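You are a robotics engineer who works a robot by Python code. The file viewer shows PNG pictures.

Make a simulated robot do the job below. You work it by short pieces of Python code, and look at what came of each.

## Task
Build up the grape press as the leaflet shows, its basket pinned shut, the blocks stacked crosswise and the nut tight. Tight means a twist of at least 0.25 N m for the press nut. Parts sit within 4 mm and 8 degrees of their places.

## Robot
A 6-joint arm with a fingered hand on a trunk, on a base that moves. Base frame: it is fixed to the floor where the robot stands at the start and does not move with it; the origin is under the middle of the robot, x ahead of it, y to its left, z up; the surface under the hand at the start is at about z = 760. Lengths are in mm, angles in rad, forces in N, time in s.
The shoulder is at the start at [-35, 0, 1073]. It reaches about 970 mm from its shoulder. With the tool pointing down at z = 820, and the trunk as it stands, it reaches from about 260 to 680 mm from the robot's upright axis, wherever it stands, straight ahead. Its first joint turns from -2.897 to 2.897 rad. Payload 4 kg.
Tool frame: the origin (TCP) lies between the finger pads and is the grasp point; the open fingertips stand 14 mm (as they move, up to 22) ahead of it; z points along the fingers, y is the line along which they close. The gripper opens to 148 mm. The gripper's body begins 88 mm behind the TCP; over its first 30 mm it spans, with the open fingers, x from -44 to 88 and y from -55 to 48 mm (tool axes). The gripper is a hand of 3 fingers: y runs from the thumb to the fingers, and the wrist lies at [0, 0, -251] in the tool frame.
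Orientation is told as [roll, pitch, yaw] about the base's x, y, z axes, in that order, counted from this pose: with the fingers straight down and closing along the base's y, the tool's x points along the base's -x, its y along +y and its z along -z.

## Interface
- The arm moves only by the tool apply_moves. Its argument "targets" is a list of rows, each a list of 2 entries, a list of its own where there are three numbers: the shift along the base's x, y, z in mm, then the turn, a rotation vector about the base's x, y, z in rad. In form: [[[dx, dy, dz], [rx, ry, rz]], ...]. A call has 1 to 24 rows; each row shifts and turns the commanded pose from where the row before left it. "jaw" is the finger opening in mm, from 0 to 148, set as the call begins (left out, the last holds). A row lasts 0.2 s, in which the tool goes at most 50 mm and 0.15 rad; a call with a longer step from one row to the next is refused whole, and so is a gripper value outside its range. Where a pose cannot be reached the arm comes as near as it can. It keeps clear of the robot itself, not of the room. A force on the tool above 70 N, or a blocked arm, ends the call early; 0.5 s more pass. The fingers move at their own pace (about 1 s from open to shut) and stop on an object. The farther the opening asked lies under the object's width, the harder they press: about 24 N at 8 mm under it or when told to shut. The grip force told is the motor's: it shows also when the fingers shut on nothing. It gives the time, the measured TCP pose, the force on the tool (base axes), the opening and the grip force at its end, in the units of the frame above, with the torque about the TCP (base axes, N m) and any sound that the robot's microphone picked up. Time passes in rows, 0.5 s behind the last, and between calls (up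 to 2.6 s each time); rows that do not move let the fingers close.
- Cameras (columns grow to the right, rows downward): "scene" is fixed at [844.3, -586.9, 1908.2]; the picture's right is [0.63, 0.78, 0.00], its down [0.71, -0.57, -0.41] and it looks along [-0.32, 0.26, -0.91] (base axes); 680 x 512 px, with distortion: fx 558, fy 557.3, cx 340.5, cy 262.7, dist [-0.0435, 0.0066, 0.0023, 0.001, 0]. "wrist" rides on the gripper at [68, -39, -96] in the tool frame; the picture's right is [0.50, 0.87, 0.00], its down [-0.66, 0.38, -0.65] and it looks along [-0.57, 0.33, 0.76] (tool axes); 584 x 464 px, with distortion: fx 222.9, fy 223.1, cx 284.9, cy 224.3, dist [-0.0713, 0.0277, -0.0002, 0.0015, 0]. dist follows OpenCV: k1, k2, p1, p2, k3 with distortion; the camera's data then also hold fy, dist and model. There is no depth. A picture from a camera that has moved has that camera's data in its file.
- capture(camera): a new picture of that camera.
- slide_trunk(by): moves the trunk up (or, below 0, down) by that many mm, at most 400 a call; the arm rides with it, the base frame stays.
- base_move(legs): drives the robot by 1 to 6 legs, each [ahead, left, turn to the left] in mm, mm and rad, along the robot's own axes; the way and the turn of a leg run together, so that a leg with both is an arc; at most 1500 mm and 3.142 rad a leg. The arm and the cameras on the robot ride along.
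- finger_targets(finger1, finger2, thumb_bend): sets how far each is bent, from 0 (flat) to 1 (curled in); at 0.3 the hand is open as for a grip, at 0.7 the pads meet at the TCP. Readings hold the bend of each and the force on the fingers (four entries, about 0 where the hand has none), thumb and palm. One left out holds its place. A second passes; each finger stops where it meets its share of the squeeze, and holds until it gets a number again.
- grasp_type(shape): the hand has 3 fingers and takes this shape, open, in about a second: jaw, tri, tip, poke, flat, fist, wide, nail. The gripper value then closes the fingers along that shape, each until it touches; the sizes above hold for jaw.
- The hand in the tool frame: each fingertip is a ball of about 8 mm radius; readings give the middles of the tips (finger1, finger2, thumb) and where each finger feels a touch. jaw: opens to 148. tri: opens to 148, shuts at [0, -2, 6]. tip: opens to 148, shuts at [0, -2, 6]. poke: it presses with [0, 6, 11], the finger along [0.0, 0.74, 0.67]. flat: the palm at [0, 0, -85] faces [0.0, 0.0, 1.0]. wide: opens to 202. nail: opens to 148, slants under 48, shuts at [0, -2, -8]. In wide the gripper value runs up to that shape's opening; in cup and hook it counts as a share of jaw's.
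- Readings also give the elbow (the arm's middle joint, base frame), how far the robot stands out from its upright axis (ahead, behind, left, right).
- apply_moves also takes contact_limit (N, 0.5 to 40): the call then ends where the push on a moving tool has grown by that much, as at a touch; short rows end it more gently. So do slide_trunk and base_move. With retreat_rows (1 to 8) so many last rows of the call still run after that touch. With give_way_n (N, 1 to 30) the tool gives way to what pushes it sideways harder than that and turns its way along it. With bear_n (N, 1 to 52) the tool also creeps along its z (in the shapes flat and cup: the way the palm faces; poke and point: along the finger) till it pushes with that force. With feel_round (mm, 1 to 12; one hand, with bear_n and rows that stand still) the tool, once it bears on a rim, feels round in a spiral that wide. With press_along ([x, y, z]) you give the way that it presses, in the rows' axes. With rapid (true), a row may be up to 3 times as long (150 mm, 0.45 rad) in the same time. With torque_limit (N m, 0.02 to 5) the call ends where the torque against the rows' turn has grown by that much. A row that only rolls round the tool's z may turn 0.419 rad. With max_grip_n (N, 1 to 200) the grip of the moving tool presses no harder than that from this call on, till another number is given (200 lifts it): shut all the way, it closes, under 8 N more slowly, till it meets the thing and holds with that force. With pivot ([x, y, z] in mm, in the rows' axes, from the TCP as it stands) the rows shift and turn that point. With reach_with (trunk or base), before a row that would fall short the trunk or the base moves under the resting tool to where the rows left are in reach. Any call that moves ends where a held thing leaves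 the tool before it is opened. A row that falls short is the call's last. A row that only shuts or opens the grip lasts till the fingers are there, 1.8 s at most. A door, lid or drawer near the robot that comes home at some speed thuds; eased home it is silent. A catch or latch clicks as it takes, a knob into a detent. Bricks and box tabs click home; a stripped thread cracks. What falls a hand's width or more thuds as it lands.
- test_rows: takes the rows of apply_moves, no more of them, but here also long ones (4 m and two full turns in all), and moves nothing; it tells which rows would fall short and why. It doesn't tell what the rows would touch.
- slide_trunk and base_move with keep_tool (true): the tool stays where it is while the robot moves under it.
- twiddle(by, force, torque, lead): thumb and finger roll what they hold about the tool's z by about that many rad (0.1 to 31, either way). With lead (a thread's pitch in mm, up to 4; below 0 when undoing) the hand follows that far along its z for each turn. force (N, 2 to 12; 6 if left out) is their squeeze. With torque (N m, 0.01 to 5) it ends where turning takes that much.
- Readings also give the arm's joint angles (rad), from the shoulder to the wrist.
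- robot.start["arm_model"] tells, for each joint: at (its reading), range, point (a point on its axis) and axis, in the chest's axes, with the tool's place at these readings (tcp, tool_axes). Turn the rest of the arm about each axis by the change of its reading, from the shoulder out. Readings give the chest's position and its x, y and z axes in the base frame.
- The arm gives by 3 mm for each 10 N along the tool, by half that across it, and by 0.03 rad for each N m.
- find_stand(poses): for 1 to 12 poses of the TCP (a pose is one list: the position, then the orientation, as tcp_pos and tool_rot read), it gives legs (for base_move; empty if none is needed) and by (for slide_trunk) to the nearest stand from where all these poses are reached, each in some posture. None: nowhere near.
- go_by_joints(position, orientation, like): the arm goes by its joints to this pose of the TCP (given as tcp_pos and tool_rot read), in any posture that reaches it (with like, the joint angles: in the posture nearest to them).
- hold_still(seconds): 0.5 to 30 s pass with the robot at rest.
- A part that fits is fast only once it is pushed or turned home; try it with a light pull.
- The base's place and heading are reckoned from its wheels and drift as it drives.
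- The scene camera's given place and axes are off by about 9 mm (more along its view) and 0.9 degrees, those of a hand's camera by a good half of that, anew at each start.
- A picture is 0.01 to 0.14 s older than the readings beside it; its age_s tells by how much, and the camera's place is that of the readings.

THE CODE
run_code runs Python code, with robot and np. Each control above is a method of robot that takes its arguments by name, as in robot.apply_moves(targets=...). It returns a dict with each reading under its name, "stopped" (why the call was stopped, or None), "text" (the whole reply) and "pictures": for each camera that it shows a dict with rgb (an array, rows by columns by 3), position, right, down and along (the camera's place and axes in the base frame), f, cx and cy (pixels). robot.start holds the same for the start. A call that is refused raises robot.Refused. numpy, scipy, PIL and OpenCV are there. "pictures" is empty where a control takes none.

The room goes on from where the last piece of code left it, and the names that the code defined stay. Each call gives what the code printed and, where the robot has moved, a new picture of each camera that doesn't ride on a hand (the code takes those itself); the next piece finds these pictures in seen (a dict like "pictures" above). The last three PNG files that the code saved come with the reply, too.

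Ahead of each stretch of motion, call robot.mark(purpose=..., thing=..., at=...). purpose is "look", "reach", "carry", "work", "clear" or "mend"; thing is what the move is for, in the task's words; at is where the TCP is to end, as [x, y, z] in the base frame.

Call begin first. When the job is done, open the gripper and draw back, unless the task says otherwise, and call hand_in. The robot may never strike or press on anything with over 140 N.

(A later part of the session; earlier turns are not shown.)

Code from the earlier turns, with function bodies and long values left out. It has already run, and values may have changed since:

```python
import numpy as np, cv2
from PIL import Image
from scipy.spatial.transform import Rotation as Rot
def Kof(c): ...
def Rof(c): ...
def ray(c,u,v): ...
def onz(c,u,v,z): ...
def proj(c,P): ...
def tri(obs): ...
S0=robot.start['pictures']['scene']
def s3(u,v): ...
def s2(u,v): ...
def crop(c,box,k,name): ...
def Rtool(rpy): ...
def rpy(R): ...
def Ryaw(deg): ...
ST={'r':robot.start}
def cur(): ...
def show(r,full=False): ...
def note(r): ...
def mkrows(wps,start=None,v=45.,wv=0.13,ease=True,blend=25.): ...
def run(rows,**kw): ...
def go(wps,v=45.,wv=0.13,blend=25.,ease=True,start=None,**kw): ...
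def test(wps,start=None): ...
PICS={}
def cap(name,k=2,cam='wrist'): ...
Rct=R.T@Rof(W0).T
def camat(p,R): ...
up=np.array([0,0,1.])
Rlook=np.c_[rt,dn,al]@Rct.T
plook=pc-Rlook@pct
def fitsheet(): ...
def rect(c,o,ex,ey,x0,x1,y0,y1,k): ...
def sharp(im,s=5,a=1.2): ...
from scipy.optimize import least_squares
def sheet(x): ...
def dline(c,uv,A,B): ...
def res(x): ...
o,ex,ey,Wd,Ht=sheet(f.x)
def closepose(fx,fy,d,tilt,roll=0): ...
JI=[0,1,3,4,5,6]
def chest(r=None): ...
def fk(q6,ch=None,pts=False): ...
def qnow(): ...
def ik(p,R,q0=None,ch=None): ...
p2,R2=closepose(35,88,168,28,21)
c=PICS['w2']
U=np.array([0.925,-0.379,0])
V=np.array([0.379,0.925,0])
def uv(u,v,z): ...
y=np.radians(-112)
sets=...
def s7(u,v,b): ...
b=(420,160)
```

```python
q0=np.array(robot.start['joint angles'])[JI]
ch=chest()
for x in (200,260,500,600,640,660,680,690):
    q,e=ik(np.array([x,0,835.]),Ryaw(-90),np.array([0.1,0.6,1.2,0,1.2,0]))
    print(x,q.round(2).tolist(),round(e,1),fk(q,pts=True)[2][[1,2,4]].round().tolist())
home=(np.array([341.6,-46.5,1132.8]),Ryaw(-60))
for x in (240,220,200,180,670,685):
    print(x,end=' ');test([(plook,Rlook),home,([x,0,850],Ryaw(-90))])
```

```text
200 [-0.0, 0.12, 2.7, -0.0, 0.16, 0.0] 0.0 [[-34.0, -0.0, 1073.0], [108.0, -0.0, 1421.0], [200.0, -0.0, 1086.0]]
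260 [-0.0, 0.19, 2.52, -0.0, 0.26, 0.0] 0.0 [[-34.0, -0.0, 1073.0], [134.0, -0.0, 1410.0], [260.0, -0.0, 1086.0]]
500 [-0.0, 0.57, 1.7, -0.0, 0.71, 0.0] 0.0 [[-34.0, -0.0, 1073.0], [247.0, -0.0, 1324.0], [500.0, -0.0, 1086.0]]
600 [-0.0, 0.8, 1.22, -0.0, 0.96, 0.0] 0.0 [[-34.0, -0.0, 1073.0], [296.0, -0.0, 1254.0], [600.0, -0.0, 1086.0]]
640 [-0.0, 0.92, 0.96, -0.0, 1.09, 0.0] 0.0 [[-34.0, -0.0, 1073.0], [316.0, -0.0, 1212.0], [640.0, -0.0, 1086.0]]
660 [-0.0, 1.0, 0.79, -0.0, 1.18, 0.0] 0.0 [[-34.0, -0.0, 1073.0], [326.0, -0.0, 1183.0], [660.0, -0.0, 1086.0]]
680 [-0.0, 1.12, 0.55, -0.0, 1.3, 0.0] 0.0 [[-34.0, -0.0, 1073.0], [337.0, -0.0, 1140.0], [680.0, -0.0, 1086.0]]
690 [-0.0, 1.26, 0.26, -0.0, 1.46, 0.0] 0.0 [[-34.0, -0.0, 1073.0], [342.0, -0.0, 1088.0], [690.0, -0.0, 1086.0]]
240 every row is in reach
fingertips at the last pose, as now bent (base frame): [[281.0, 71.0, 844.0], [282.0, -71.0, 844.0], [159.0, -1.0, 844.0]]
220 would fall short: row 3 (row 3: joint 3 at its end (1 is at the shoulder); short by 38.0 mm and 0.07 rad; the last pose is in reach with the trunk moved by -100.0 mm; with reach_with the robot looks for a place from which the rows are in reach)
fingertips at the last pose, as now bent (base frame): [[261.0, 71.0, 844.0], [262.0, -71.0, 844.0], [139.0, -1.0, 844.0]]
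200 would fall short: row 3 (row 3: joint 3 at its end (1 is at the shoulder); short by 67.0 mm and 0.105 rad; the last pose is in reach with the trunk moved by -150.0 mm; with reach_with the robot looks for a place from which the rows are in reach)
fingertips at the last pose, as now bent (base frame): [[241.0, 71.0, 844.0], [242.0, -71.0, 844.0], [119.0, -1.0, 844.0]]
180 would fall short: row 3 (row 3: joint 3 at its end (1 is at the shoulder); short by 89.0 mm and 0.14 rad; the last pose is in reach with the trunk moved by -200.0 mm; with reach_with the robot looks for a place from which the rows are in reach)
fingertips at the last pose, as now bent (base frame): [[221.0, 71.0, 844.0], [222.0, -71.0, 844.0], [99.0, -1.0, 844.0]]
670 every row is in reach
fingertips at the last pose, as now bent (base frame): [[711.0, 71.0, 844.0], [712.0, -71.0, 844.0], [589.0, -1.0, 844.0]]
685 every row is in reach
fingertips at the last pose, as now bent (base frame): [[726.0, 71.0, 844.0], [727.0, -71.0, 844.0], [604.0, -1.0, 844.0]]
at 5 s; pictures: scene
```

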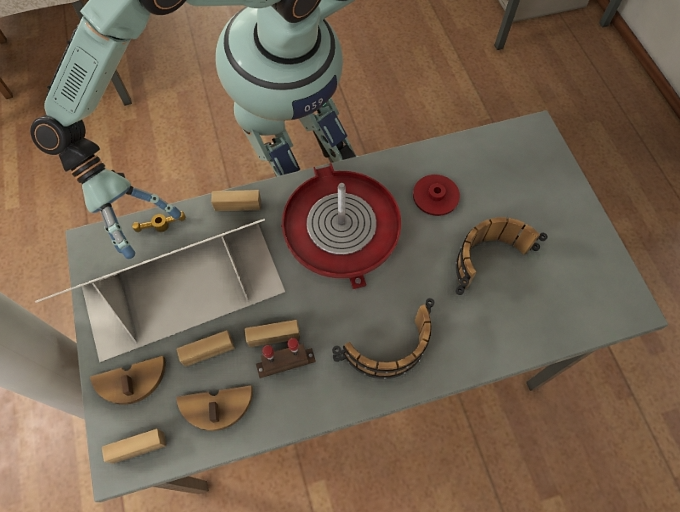

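```python
print(ST['r']['stands out'])
def slerp(A,B,t): return Rot.from_rotvec(t*Rot.from_matrix(B@A.T).as_rotvec()).as_matrix()@A
Rn=cur()[1]; Rs=Ryaw(-65)
wps=[([130,-500,1010],slerp(Rn,Rs,0.35)),([210,-290,1065],slerp(Rn,Rs,0.8)),([350,-170,1040],Rs)]
test(wps)
robot.mark(purpose='reach',thing='near basket half',at=[595,-5,830])
go(wps,blend=70)
c=cap('w3')
```

```text
[260.0, 302.0, 354.0, 632.0]
every row is in reach
fingertips at the last pose, as now bent (base frame): [[357.0, -89.0, 1034.0], [418.0, -217.0, 1034.0], [276.0, -205.0, 1034.0]]
t 8.3 stop None pos [349.5, -170.9, 1041.6] rpy° [ -0.2   0.  -64.7] F [0.5, -0.8, 0.4] M [-0.01, -0.01, 0.03] gap 147.8 ff 0.2
   q [0.459, 0.026, 0.0, 1.923, 0.082, 1.042, -0.937] tips [[70.6, 41.3, 5.8], [-71.1, 40.9, 5.5], [-0.1, -81.3, 6.5]] fF [0.0, 0.1, 0.0, 0.0, 0.0, 0.1] base [2.7, -1.8, -0.001]
    ["joints allow a turn about the tool's z of: [3.84, -1.92]"]
at 8 s; pictures: scene, w3.png
```

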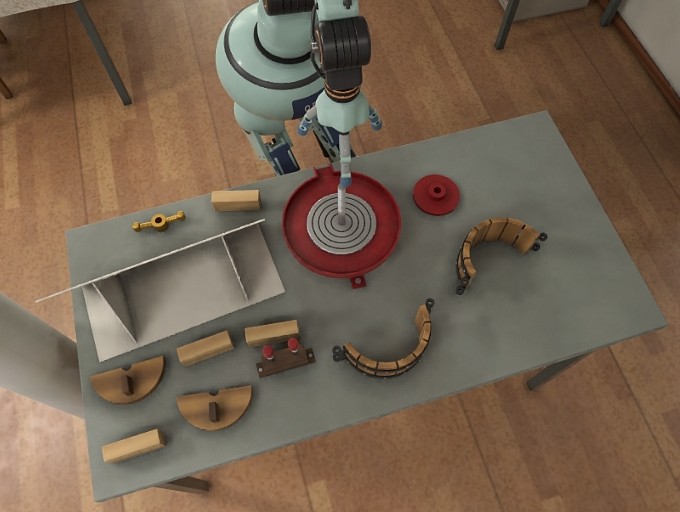

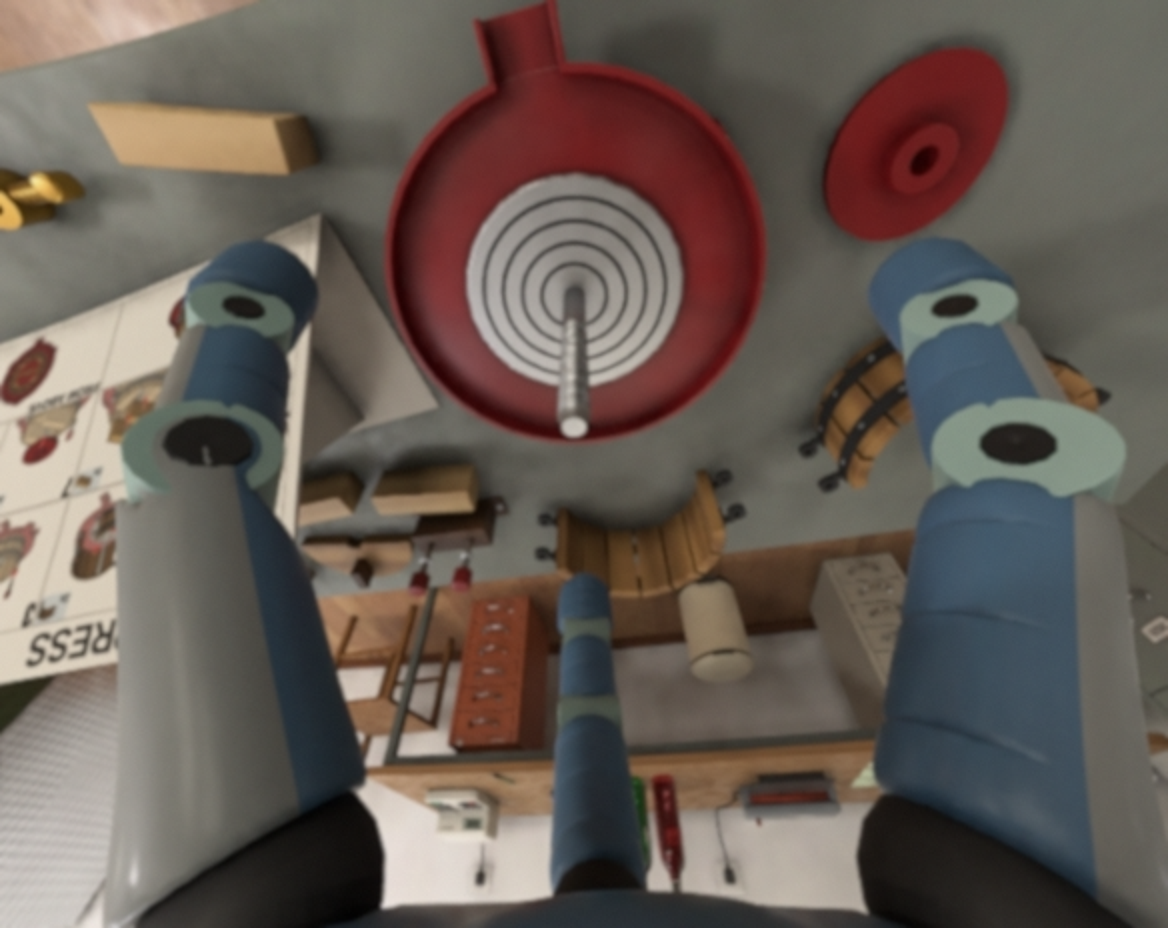

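```python
go([([470,-90,1020],Ryaw(-82)),([592,-8,945],Ryaw(-96))],blend=60)
c=cap('w4')
```

```text
t 10.5 stop None pos [590.7, -8.4, 946.0] rpy° [ -0.2   0.1 -95.9] F [0.6, 1.1, -0.1] M [0.05, 0.02, -0.03] gap 147.8 ff 0.0
   q [0.012, 0.637, 0.0, 1.19, 0.002, 1.147, 0.091] tips [[70.6, 41.3, 5.8], [-71.1, 40.9, 5.5], [-0.1, -81.3, 6.5]] fF [0.0, 0.0, 0.1, 0.1, 0.0, 0.1] base [2.7, -1.8, -0.001]
    ["joints allow a turn about the tool's z of: [2.793, -2.967]"]
at 10 s; pictures: scene, w4.png
```

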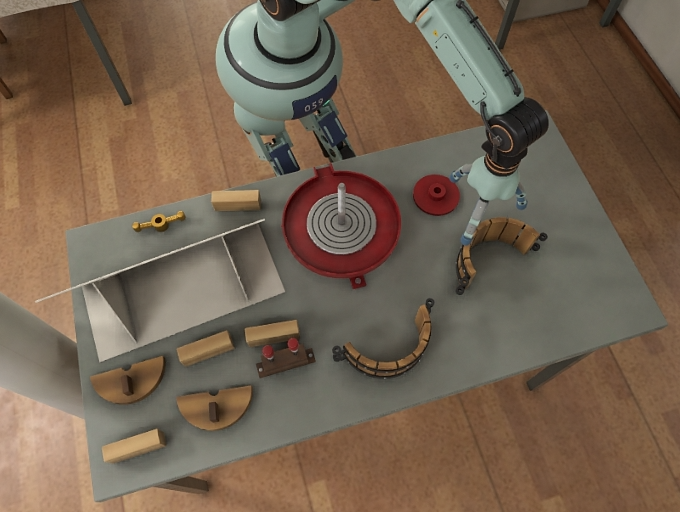

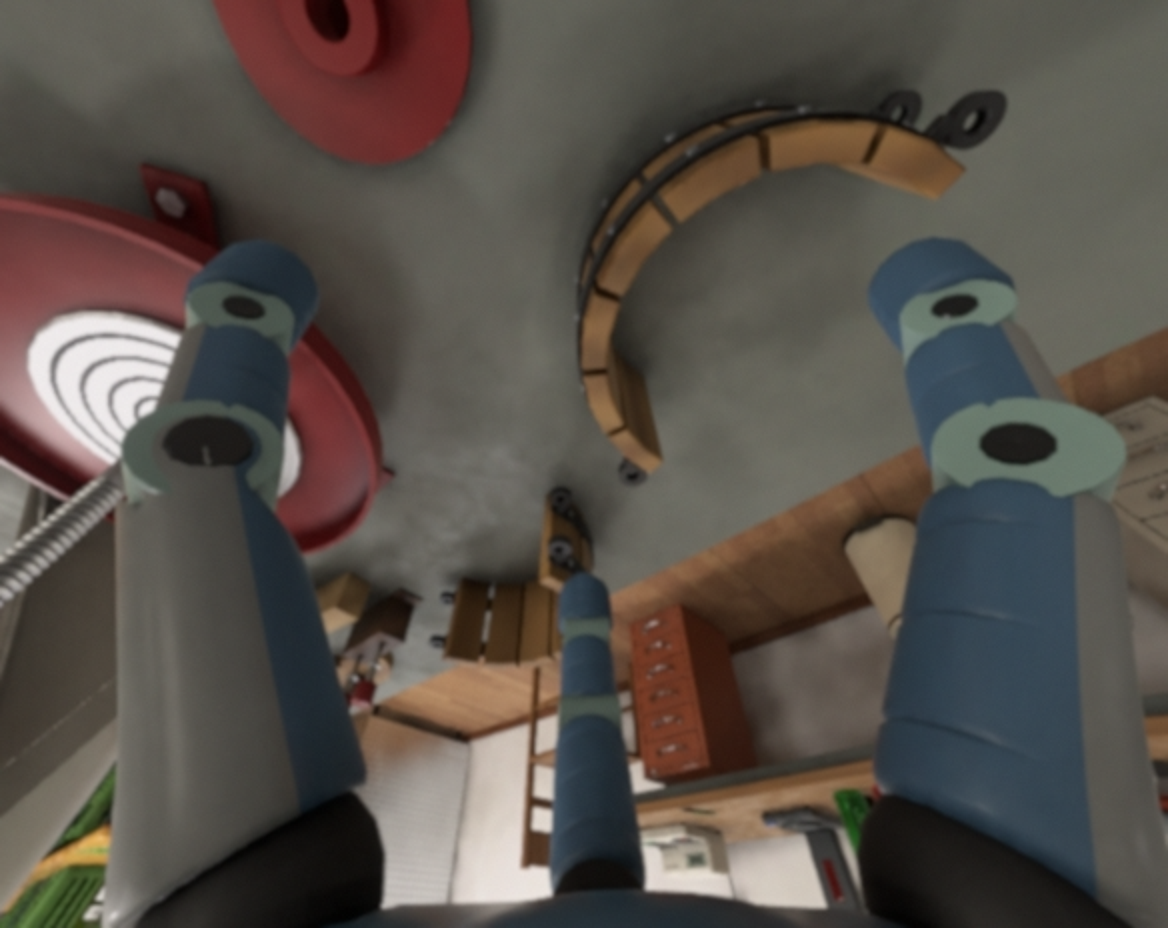

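```python
def zoom(c,box,k,name,grid=10,pts=None,sh=True):
    if isinstance(c,str): c=PICS[c]
    im=np.array(Image.fromarray(c['rgb']).crop(box).resize(((box[2]-box[0])*k,(box[3]-box[1])*k),Image.BICUBIC))
    if sh: im=sharp(im,1.2*k,0.8)
    im=np.ascontiguousarray(im)
    if pts is not None:
        for q in np.atleast_2d(pts):
            x,y=(q[0]-box[0]+.5)*k-.5,(q[1]-box[1]+.5)*k-.5
            if 0<=x<im.shape[1] and 0<=y<im.shape[0]: cv2.circle(im,(int(round(x)),int(round(y))),1,(0,255,0),-1)
    if name: Image.fromarray(im).save(name)
    return im
def zp(box,k):
    return lambda x,y:(box[0]+(x+.5)/k-.5,box[1]+(y+.5)/k-.5)
for n in('w0','w3','w4','w1','w2'):
    c=PICS[n];p,R=c['tcp'];print(n,R.T@(c['position']-p),np.degrees(Rot.from_matrix(R.T@Rof(c).T@Rct.T).as_rotvec()).round(2).tolist())
zoom('w4',(260,30,520,300),5,'a.png');zoom('w3',(140,140,480,310),5,'b.png');zoom('w0',(30,110,340,280),5,'c.png')
```

```text
w0 [ 67.1 -39.8 -98.9] [0.0, 0.0, 0.0]
w3 [ 68.2 -37.2 -95.1] [-0.04, 0.01, -0.1]
w4 [ 69.6 -37.8 -95.3] [-0.12, 0.03, 0.06]
w1 [ 68.8 -37.6 -97.7] [-0.15, 0.11, -0.05]
w2 [ 67.7 -37.5 -96.9] [-0.01, 0.18, 0.11]
at 10 s; pictures: a.png, b.png, c.png
```

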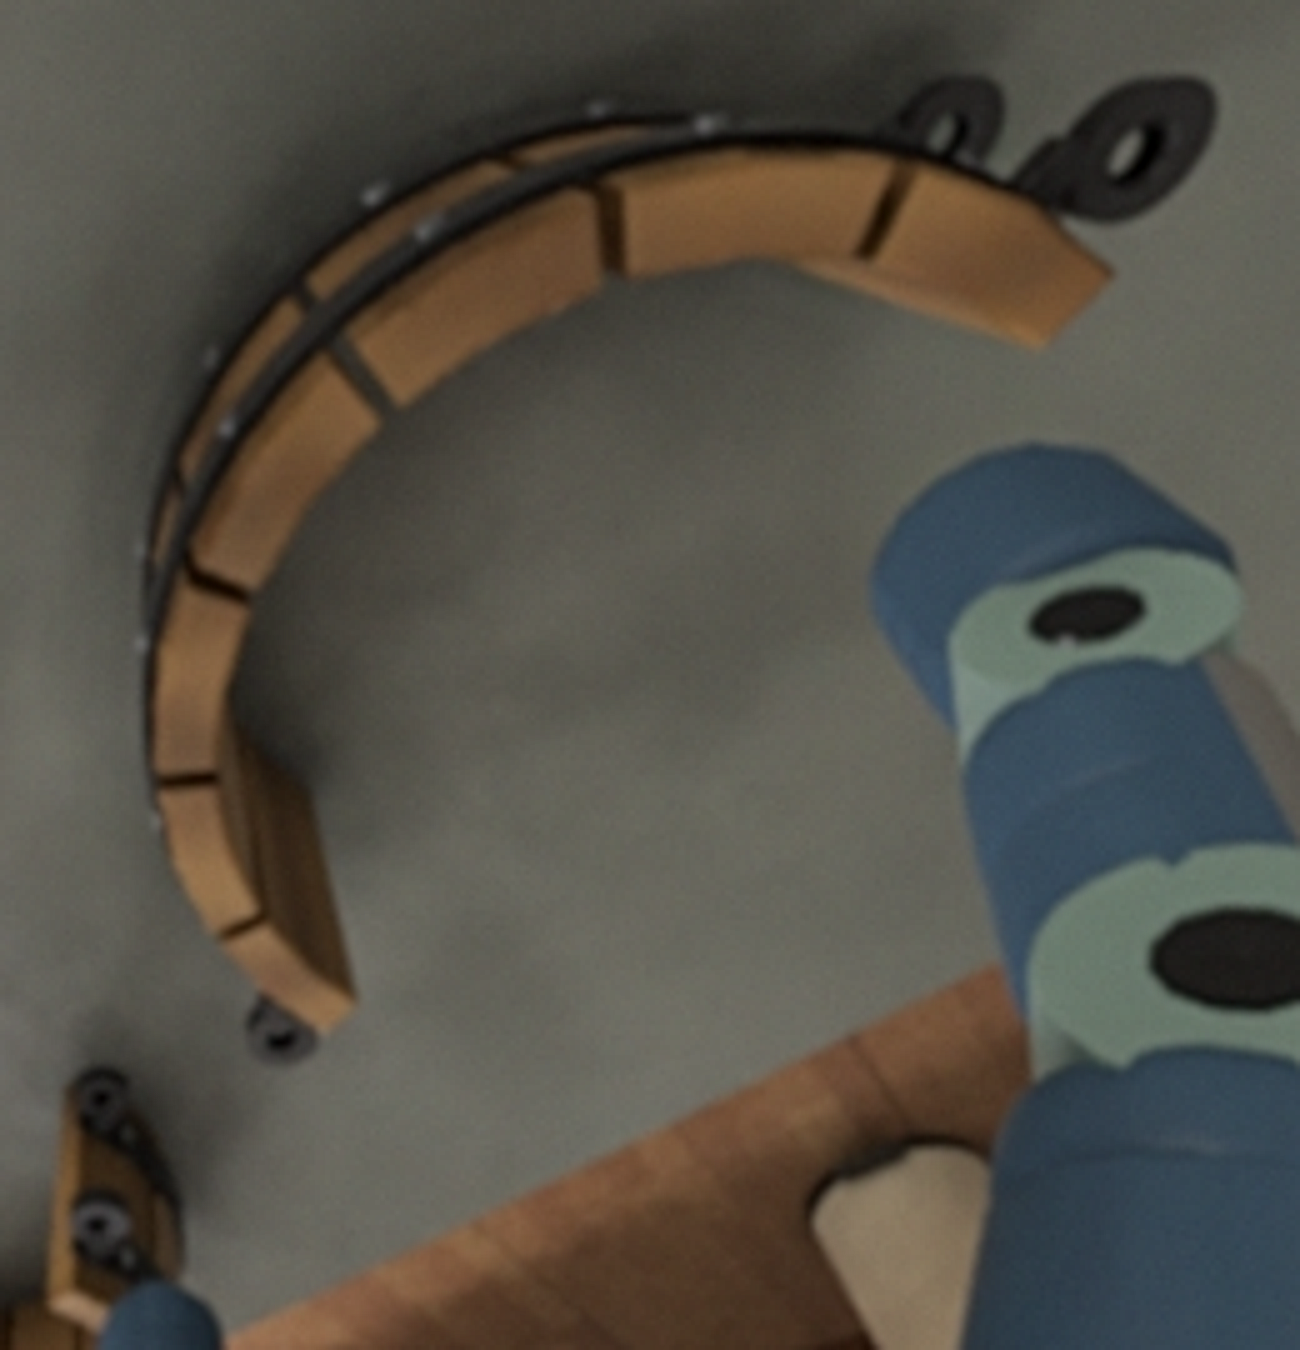

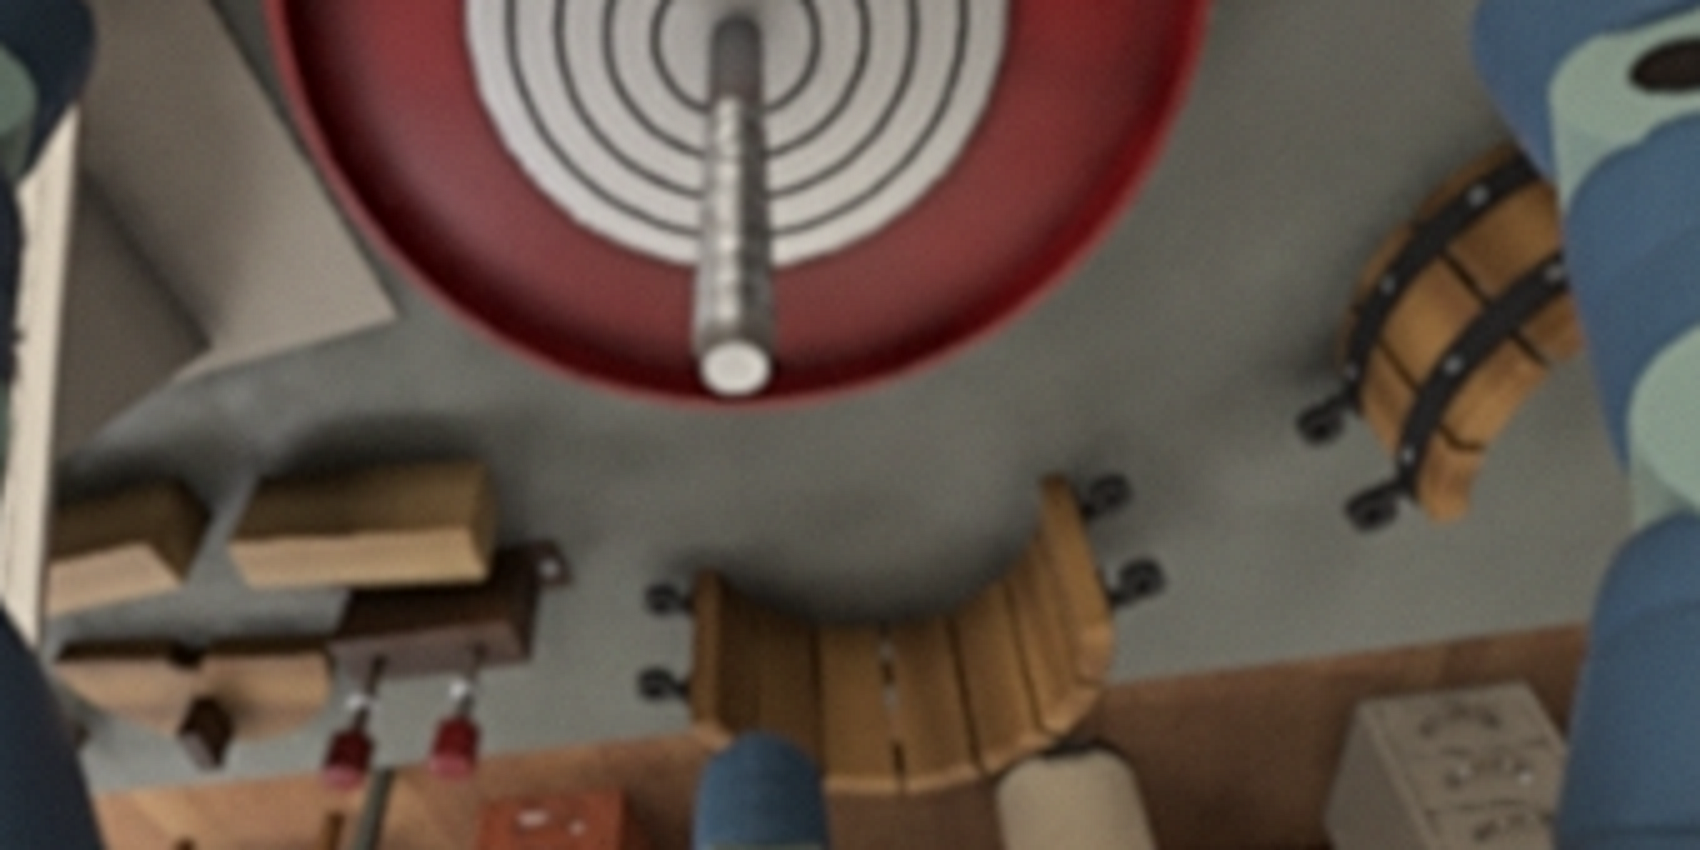

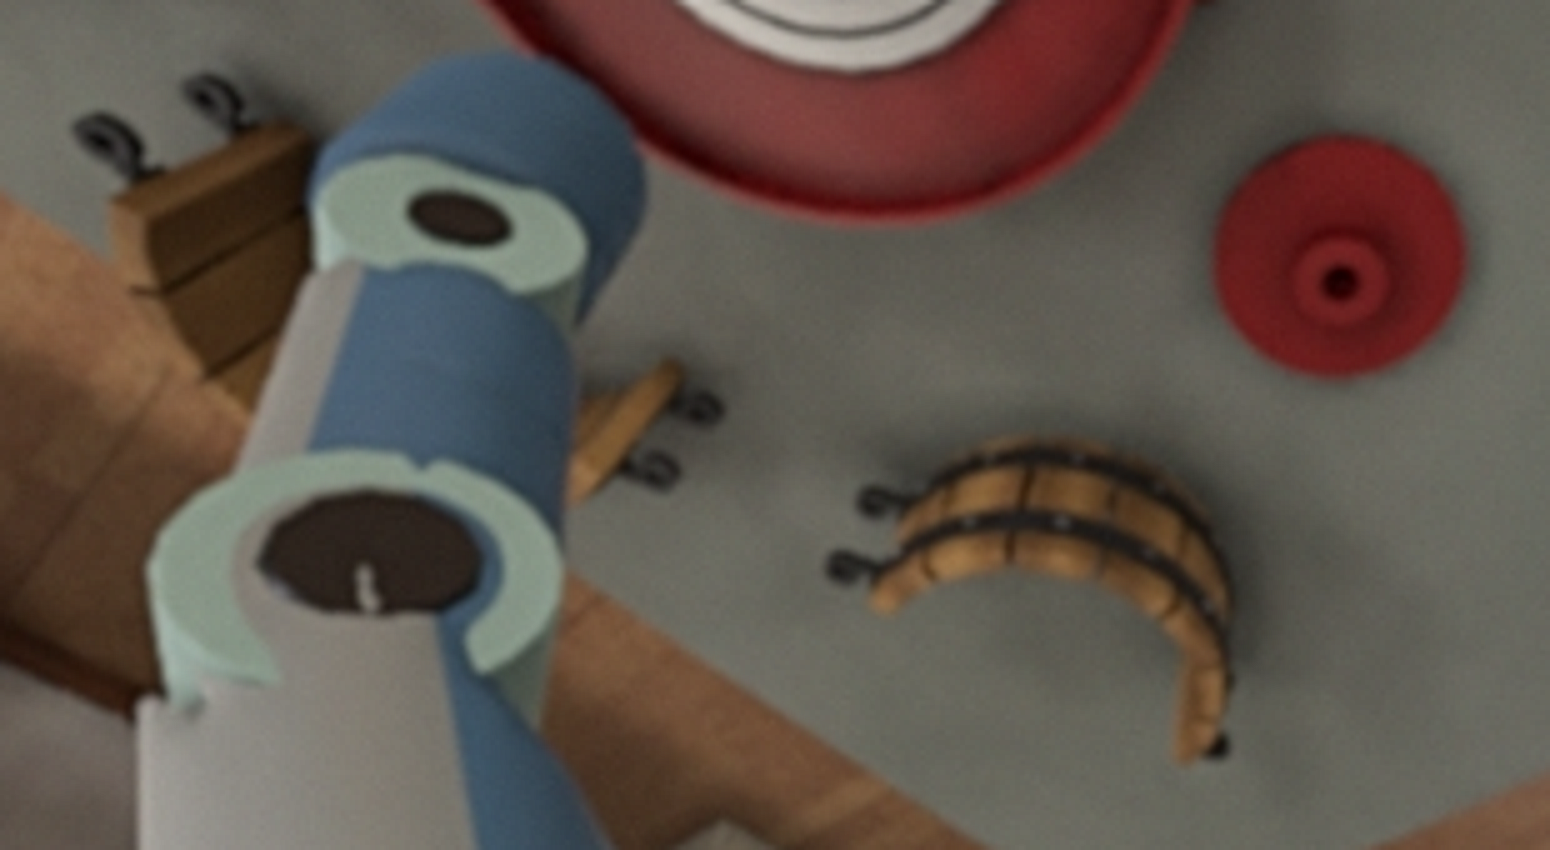

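```python
names=['w0','w1','w2','w3','w4']; tg=[None,plook,p2,np.array([350,-170,1040.]),np.array([592,-8,945.])]; tR=[None,Rlook,R2,Ryaw(-65),Ryaw(-96)]
C=PICS['w0']['tcp'][0].copy(); CR=PICS['w0']['tcp'][1].copy(); nomp=np.array([68,-39,-96.])
for k,n in enumerate(names):
    c=PICS[n];p,R=c['tcp']
    if k: 
        pp,RR=PICS[names[k-1]]['tcp']; C=C+tg[k]-pp; CR=tR[k]@RR.T@CR
    rd=c.get('rd',robot.start); pf,Rf=fk(np.array(rd['joint angles'])[JI],chest(rd))
    Rc=Rof(c).T@Rct.T
    dg=lambda A:np.degrees(Rot.from_matrix(A@CR.T).as_rotvec()).round(2).tolist()
    print(n,'read',p-C,dg(R),'cam',c['position']-Rc@nomp-C,dg(Rc),'fk',pf-C,dg(Rf),rd['chest position'])
    c['cmd']=(C.copy(),CR.copy())
```

```text
w0 read [0. 0. 0.] [0.0, 0.0, 0.0] cam [ 0.9 -0.8  2.9] [-0.0, 0.0, -0.0] fk [ 1.9 -1.1  1.1] [-0.05, -0.07, -0.12] [-63.2, -0.4, 1077.6]
w1 read [ 1.1 -0.7  3. ] [-0.15, 0.04, -0.22] cam [0.8 1.5 4.3] [-0.02, 0.01, -0.08] fk [ 2.  -0.5  3.3] [-0.12, 0.03, -0.22] [-63.2, -0.2, 1077.6]
w2 read [0.5 0.2 1.6] [0.12, -0.06, -0.16] cam [0.7 0.9 3. ] [0.3, 0.04, -0.1] fk [ 3.2 -0.3  2.7] [0.1, -0.01, -0.06] [-63.3, -0.4, 1077.6]
w3 read [-0.  -0.7  3.2] [-0.13, 0.1, 0.13] cam [1.7 0.4 2.3] [-0.1, 0.07, 0.23] fk [ 2.2 -0.8  2.7] [-0.26, 0.04, 0.15] [-63.2, -0.4, 1077.6]
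w4 read [-1.3 -1.1  4.2] [0.02, 0.31, 0.27] cam [0.2 0.4 3.6] [0.03, 0.2, 0.21] fk [ 1.  -0.4  3.8] [-0.07, 0.25, 0.19] [-63.1, -0.4, 1077.6]
at 10 s; pictures: none, as the robot has not moved
```

```python
def fused(c,cmd=None):
    rd=c.get('rd',robot.start); p=np.array(rd['tcp_pos']);R=Rtool(rd['tool_rot'])
    pf,Rf=fk(np.array(rd['joint angles'])[JI],chest(rd)); Rc=Rof(c).T@Rct.T
    pcm=c['position']-Rc@np.array([68.3,-38.4,-96.6])
    P=[p,pcm,pf-np.array([1.8,-0.3,0.1])];w=[1,1,.8];Rs=[R,Rc,Rf]
    if cmd is not None: P.append(cmd[0]);w.append(1.2)
    return np.average(P,0,w),Rot.from_matrix(np.array(Rs)).mean().as_matrix()
COFF=np.array([0.3,-0.2,2.8])
for n in names:
    c=PICS[n]; c['fz']=fused(c,(c['cmd'][0]+COFF,None))
CMD=[C+COFF,Rot.from_rotvec(np.radians([-0.03,0.08,0.05])).as_matrix()@CR]
def mkcam(c,mount,d=None):
    """true camera from picture c; mount=6-vector (mm, deg) in the camera frame; d=tool pose tweak"""
    k={q:c[q] for q in('f','fy','cx','cy','dist','rgb')}
    if 'fz' in c:
        p,R=c['fz']
        if d is not None: p=p+d[:3];R=Rot.from_rotvec(np.radians(d[3:])).as_matrix()@R
        M=R@Rct; pos=p+R@np.array([68.3,-38.4,-96.6])
    else: M=Rof(c).T;pos=np.array(c['position'])
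    pos=pos+M@mount[:3]; M=M@Rot.from_rotvec(np.radians(mount[3:])).as_matrix()
    k.update(position=pos,right=M[:,0],down=M[:,1],along=M[:,2],M=M); return k
def pj(k,P):
    X=(np.atleast_2d(P)-k['position'])@k['M']; x=X[:,0]/X[:,2];y=X[:,1]/X[:,2];r2=x*x+y*y;d=k['dist']
    s=1+d[0]*r2+d[1]*r2*r2
    return np.c_[k['f']*(x*s+2*d[2]*x*y+d[3]*(r2+2*x*x))+k['cx'],k['fy']*(y*s+d[2]*(r2+2*y*y)+2*d[3]*x*y)+k['cy']]
class Par:
    def __init__(s): s.v={};s.sig={};s.mu={}
    def add(s,n,val,sig=None): s.v[n]=np.atleast_1d(np.array(val,float));s.mu[n]=s.v[n].copy();s.sig[n]=None if sig is None else np.broadcast_to(np.array(sig,float),s.v[n].shape)
    def solve(s,f,free=None,loss='soft_l1'):
        free=free or list(s.v); x0=np.concatenate([s.v[n] for n in free])
        def put(x):
            i=0
            for n in free: m=len(s.v[n]);s.v[n]=x[i:i+m].copy();i+=m
        def g(x):
            put(x);r=np.concatenate([np.ravel(a) for a in f(s.v)])
            r=np.sign(r)*np.sqrt(2*4*(np.sqrt(1+r*r/4)-1)) if loss=='soft_l1' else r
            return np.concatenate([r]+[(s.v[n]-s.mu[n])/s.sig[n] for n in free if s.sig[n] is not None])
        o_=least_squares(g,x0,x_scale='jac');put(o_.x)
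        sd=np.sqrt(np.diag(np.linalg.pinv(o_.jac.T@o_.jac)));s.sd={};i=0
        for n in free: m=len(s.v[n]);s.sd[n]=sd[i:i+m];i+=m
        return o_
    def show(s,ns=None):
        for n in ns or s.v: print(n,np.round(s.v[n],2).tolist(),'±',np.round(s.sd.get(n,0),2).tolist())
def hp(h,r,phi,z): 
    a=np.radians(h[2]+phi);return np.array([h[0]+r*np.cos(a),h[1]+r*np.sin(a),z])
def halfpt(v,h,key):
    h=v[h];zt=v['zt'][0];Ri,Ro,H,Re,pe=v['hg'];ze=v['ze']
    if key[0]=='g': 
        r={'i':Ri,'o':Ro,'m':(Ri+Ro)/2}[key[2]];return hp(h,r,-90+int(key[1])*180/7,zt+H)
    if key[0]=='c': return hp(h,{'i':Ri,'o':Ro}[key[2]],(-pe if key[1]=='A' else pe),zt+H)
    i={'eAl':0,'eAu':1,'eBl':2,'eBu':3}[key];return hp(h,Re,-90 if key[1]=='A' else 90,zt+ze[i])
OB=[]
def ob(pic,z,items,sig=0.5):
    for k,q in items.items(): OB.append((pic,k,np.array(z(*q)),sig))
ob('w4',zp((260,30),5),{'h2.g1o':(908,168),'h2.g1i':(868,258),'h2.g2o':(607,188),'h2.g2i':(616,276),'h2.g3o':(343,345),'h2.g3i':(392,415),'h2.g4o':(192,568),'h2.g4i':(248,600),'h2.g5o':(158,783),'h2.g5i':(217,777),'h2.g6o':(223,937),'h2.g6i':(265,919),'h2.cAo':(1115,272),'h2.cAi':(1045,348),'h2.cBi':(357,1003),'h2.cBo':(328,1035),'h2.eAu':(1138,152),'h2.eAl':(950,130),'h2.eBu':(281,1037),'h1.eBl':(101,1097),'h1.eBu':(100,1222)})
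ob('w3',zp((140,140),5),{'h2.eBl':(1320,425),'h2.eBu':(1372,511),'h1.eBl':(1108,492),'h1.eBu':(1141,578),'h1.eAl':(662,599),'h1.eAu':(659,685),'sp':(735,368),'pin1':(345,773),'pin2':(453,762),'bolt':(550,568),'stFR':(397,320)})
ob('w0',zp((30,110),5),{'h1.eAl':(208,95),'h1.eAu':(100,136),'h1.eBl':(703,408),'h1.eBu':(657,470),'h2.eBl':(877,501),'h2.eBu':(845,567),'redhole':(1340,283)})
ob('w0',s2,{'sp':(279,181),'T1':(840,457),'T2':(516,598),'bolt':(99,194),'stFR':(150,34)},0.8)
ob('w3',s2,{'redhole':(925,160)},0.8)
ob('s0',zp((420,160),7),{'h2.eAu':(862,537),'h2.eAl':(812,607),'h2.eBu':(313,851),'h2.eBl':(279,912),'h2.g1m':(725,468),'h2.g2m':(614,425),'h2.g3m':(496,432),'h2.g4m':(392,482),'h2.g5m':(335,575),'h2.g6m':(328,688),'redhole':(121,211)},0.35)
ob('s0',zp((310,280),7),{'h1.eBu':(840,158),'h1.eAu':(186,490),'h1.g6m':(822,294),'h1.g5m':(808,422),'h1.g4m':(728,525),'h1.g3m':(612,593),'h1.g2m':(472,596),'h1.g1m':(341,541)},0.35)
ob('s0',zp((80,300),5),{'pin1':(938,253),'pin2':(1065,213),'bolt':(1155,276)},0.4)
ob('s0',s3,{'sp':(1025,558),'T1':(1640,332),'T2':(2002,970),'stFR':(855,875)},0.5)
B=Par()
B.add('mw',np.zeros(6),[3,3,3,.35,.35,.35]);B.add('ms',np.zeros(6),[6,6,12,.6,.6,.6])
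for n in('w0','w3','w4'): B.add('d'+n,np.zeros(6),[.5,.5,.5,.07,.07,.07])
B.add('zt',760,5);B.add('hg',[76,87,81,104,89]);B.add('ze',[25,70,18,63]);B.add('h1',[635,-308,-11]);B.add('h2',[680,-20,174])
for n,p in dict(sp=[387,-208,958],pin1=[532,-518,850],pin2=[551,-470,850],bolt=[560,-440,765],stFR=[420,-403,762],redhole=[448,38,790],T1=[441,424,760],T2=[1001,200,760]).items(): B.add(n,p)
def cams(v,ns): return {n:(mkcam(PICS[n],v['ms']) if n[0]=='s' else mkcam(PICS[n],v['mw'],v.get('d'+n))) for n in ns}
def getpt(v,k): return halfpt(v,*k.split('.')) if '.' in k else v[k]
def fpts(v):
    K=cams(v,set(o[0] for o in OB)); r=[(pj(K[p],getpt(v,k))[0]-q)/s for p,k,q,s in OB]
    r.append([(v['T1'][2]-v['zt'][0])/.3,(v['T2'][2]-v['zt'][0])/.3]); return r
o_=B.solve(fpts);B.show()
for o__,r in zip(OB,fpts(B.v)):
    if np.abs(r).max()>1.8: print(o__[:2],r*o__[3])
```

```text
mw [-6.79, -1.18, 2.08, 0.01, -0.13, 0.01] ± [0.99, 1.91, 2.05, 0.11, 0.14, 0.15]
ms [-0.57, 0.4, -8.94, 0.47, 0.48, 0.56] ± [3.57, 3.85, 4.42, 0.19, 0.17, 0.18]
dw0 [0.11, -0.03, 0.17, -0.02, -0.0, 0.06] ± [0.49, 0.49, 0.46, 0.07, 0.07, 0.06]
dw3 [0.05, -0.01, 0.01, -0.01, -0.03, -0.02] ± [0.47, 0.47, 0.45, 0.07, 0.06, 0.06]
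dw4 [-0.17, 0.05, -0.24, 0.02, -0.0, -0.03] ± [0.49, 0.49, 0.44, 0.07, 0.07, 0.07]
zt [765.16] ± [3.36]
hg [80.48, 91.68, 87.75, 107.97, 88.97] ± [0.35, 0.39, 2.83, 0.41, 0.22]
ze [16.03, 66.21, 24.02, 74.18] ± [2.92, 2.85, 2.78, 2.76]
h1 [632.11, -294.09, -12.2] ± [1.05, 1.13, 0.23]
h2 [684.08, 6.44, 171.2] ± [1.09, 1.05, 0.19]
sp [387.66, -203.06, 972.32] ± [0.99, 0.87, 2.83]
pin1 [535.82, -509.59, 876.85] ± [1.54, 1.71, 2.97]
pin2 [554.43, -462.49, 877.74] ± [1.45, 1.57, 2.95]
bolt [569.5, -437.33, 770.58] ± [1.42, 1.55, 3.11]
stFR [420.49, -391.05, 767.46] ± [1.24, 1.47, 3.3]
redhole [451.15, 38.74, 790.75] ± [1.1, 1.26, 3.19]
T1 [447.22, 447.11, 765.16] ± [2.24, 3.33, 3.36]
T2 [1010.92, 208.94, 765.18] ± [2.41, 3.07, 3.36]
('w4', 'h2.g1o') [ 0.1 -1.2]
('w4', 'h2.g2o') [0.6 1. ]
('w4', 'h2.g3o') [0.5 2. ]
('w4', 'h2.g4o') [-0.1  1.4]
('w4', 'h2.g6o') [-1.5  0.1]
('w0', 'stFR') [-1.8 -0.2]
('s0', 'h2.g1m') [ 1.  -1.3]
('s0', 'h2.g2m') [-0.3 -0.7]
at 10 s; pictures: none, as the robot has not moved
```

```python
from scipy.ndimage import map_coordinates, gaussian_filter1d
def fingermask_open():
    m=np.zeros((464,584),np.uint8)
    for poly in ([(100,928),(112,490),(115,430),(150,400),(180,330),(180,280),(215,240),(270,232),(322,270),(322,310),(297,360),(292,480),(330,580),(372,770),(390,928)],
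                 [(545,928),(553,580),(585,565),(617,585),(655,928)],
                 [(855,928),(870,740),(910,520),(925,420),(895,350),(862,290),(890,245),(945,230),(1020,275),(1025,325),(1070,390),(1130,430),(1168,928)]):
        cv2.fillPoly(m,[(np.array(poly)/2).astype(np.int32)],1)
    return m
FM=fingermask_open()
def chan(c,ch):
    a=c['rgb'].astype(float)
    if ch=='g': return a.mean(2)
    if ch=='red': return 255*(a[...,0]-a[...,1])/(a.sum(2)+30)
    if ch=='wood': return 255*(a[...,0]-a[...,2])/(a.sum(2)+30)
    return a[...,ch]
def trace(k,img,P,Tn,mode,rng=2.5,mask=None,thr=2.):
    """P 3D points, Tn outward 3D offsets; returns idx, uv, normal. mode 'dark' line,'up','down' edge going outward"""
    a=pj(k,P);t=np.gradient(a,axis=0);n=np.c_[t[:,1],-t[:,0]];n/=np.linalg.norm(n,axis=1)[:,None]
    n*=np.sign(((pj(k,P+Tn)-a)*n).sum(1))[:,None]
    s=np.arange(-rng-1.5,rng+1.51,.1);out=[]
    for i in range(len(a)):
        x,y=a[i]
        if not(4<x<img.shape[1]-5 and 4<y<img.shape[0]-5) or (mask is not None and mask[int(y),int(x)]): continue
        tt=np.array([-n[i,1],n[i,0]])
        pr=np.mean([map_coordinates(img,[y+s*n[i,1]+e*tt[1],x+s*n[i,0]+e*tt[0]],order=3,prefilter=False,mode='nearest') for e in(-1,0,1)],0)
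        g={'dark':gaussian_filter1d(pr,5,order=2,mode='nearest')*100,'up':gaussian_filter1d(pr,4,order=1,mode='nearest')*10,'down':-gaussian_filter1d(pr,4,order=1,mode='nearest')*10}[mode]
        j=15+np.argmax(g[15:-15])
        if j in(15,len(s)-16) or g[j]<thr: continue
        out.append((i,a[i]+s[j]*n[i],n[i]))
    if not out: return np.zeros(0,int),np.zeros((0,2)),np.zeros((0,2))
    return tuple(np.array(z) for z in zip(*out))
def circ(cx,cy,r,z,ang): return np.c_[cx+r*np.cos(ang),cy+r*np.sin(ang),np.full(len(ang),z)]
def ortho(k,z,x0,x1,y0,y1,s):
    """top view, x up, y left"""
    xs=np.arange(x1,x0,-1/s);ys=np.arange(y1,y0,-1/s);Y,X=np.meshgrid(ys,xs)
    q=pj(k,np.c_[X.ravel(),Y.ravel(),np.full(X.size,z)]).reshape(X.shape+(2,)).astype(np.float32)
    return cv2.remap(k['rgb'],q[...,0],q[...,1],cv2.INTER_CUBIC)
K=cams(B.v,['w0','w3','w4','s0'])
cx_,cy_=B.v['sp'][:2]
ims=[ortho(K[n],812,cx_-190,cx_+150,cy_-150,cy_+150,2) for n in('w0','w3','s0')]
Image.fromarray(sharp(np.hstack(ims),3,.8)).save('a.png')
p,R=PICS['w4']['fz'];tips=np.array(ST['r']['fingertips'])@R.T+p
pts=[]
for t in tips:
    d=t-K['w4']['position'];d/=np.linalg.norm(d);a=np.cross(d,[1,0,0]);a/=np.linalg.norm(a);b_=np.cross(d,a)
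    pts+=[t+8*(a*np.cos(x)+b_*np.sin(x)) for x in np.linspace(0,6.28,40)]
zoom('w4',(70,100,530,340),4,'b.png',pts=pj(K['w4'],np.array(pts)))
```

```text
at 10 s; pictures: a.png, b.png
```

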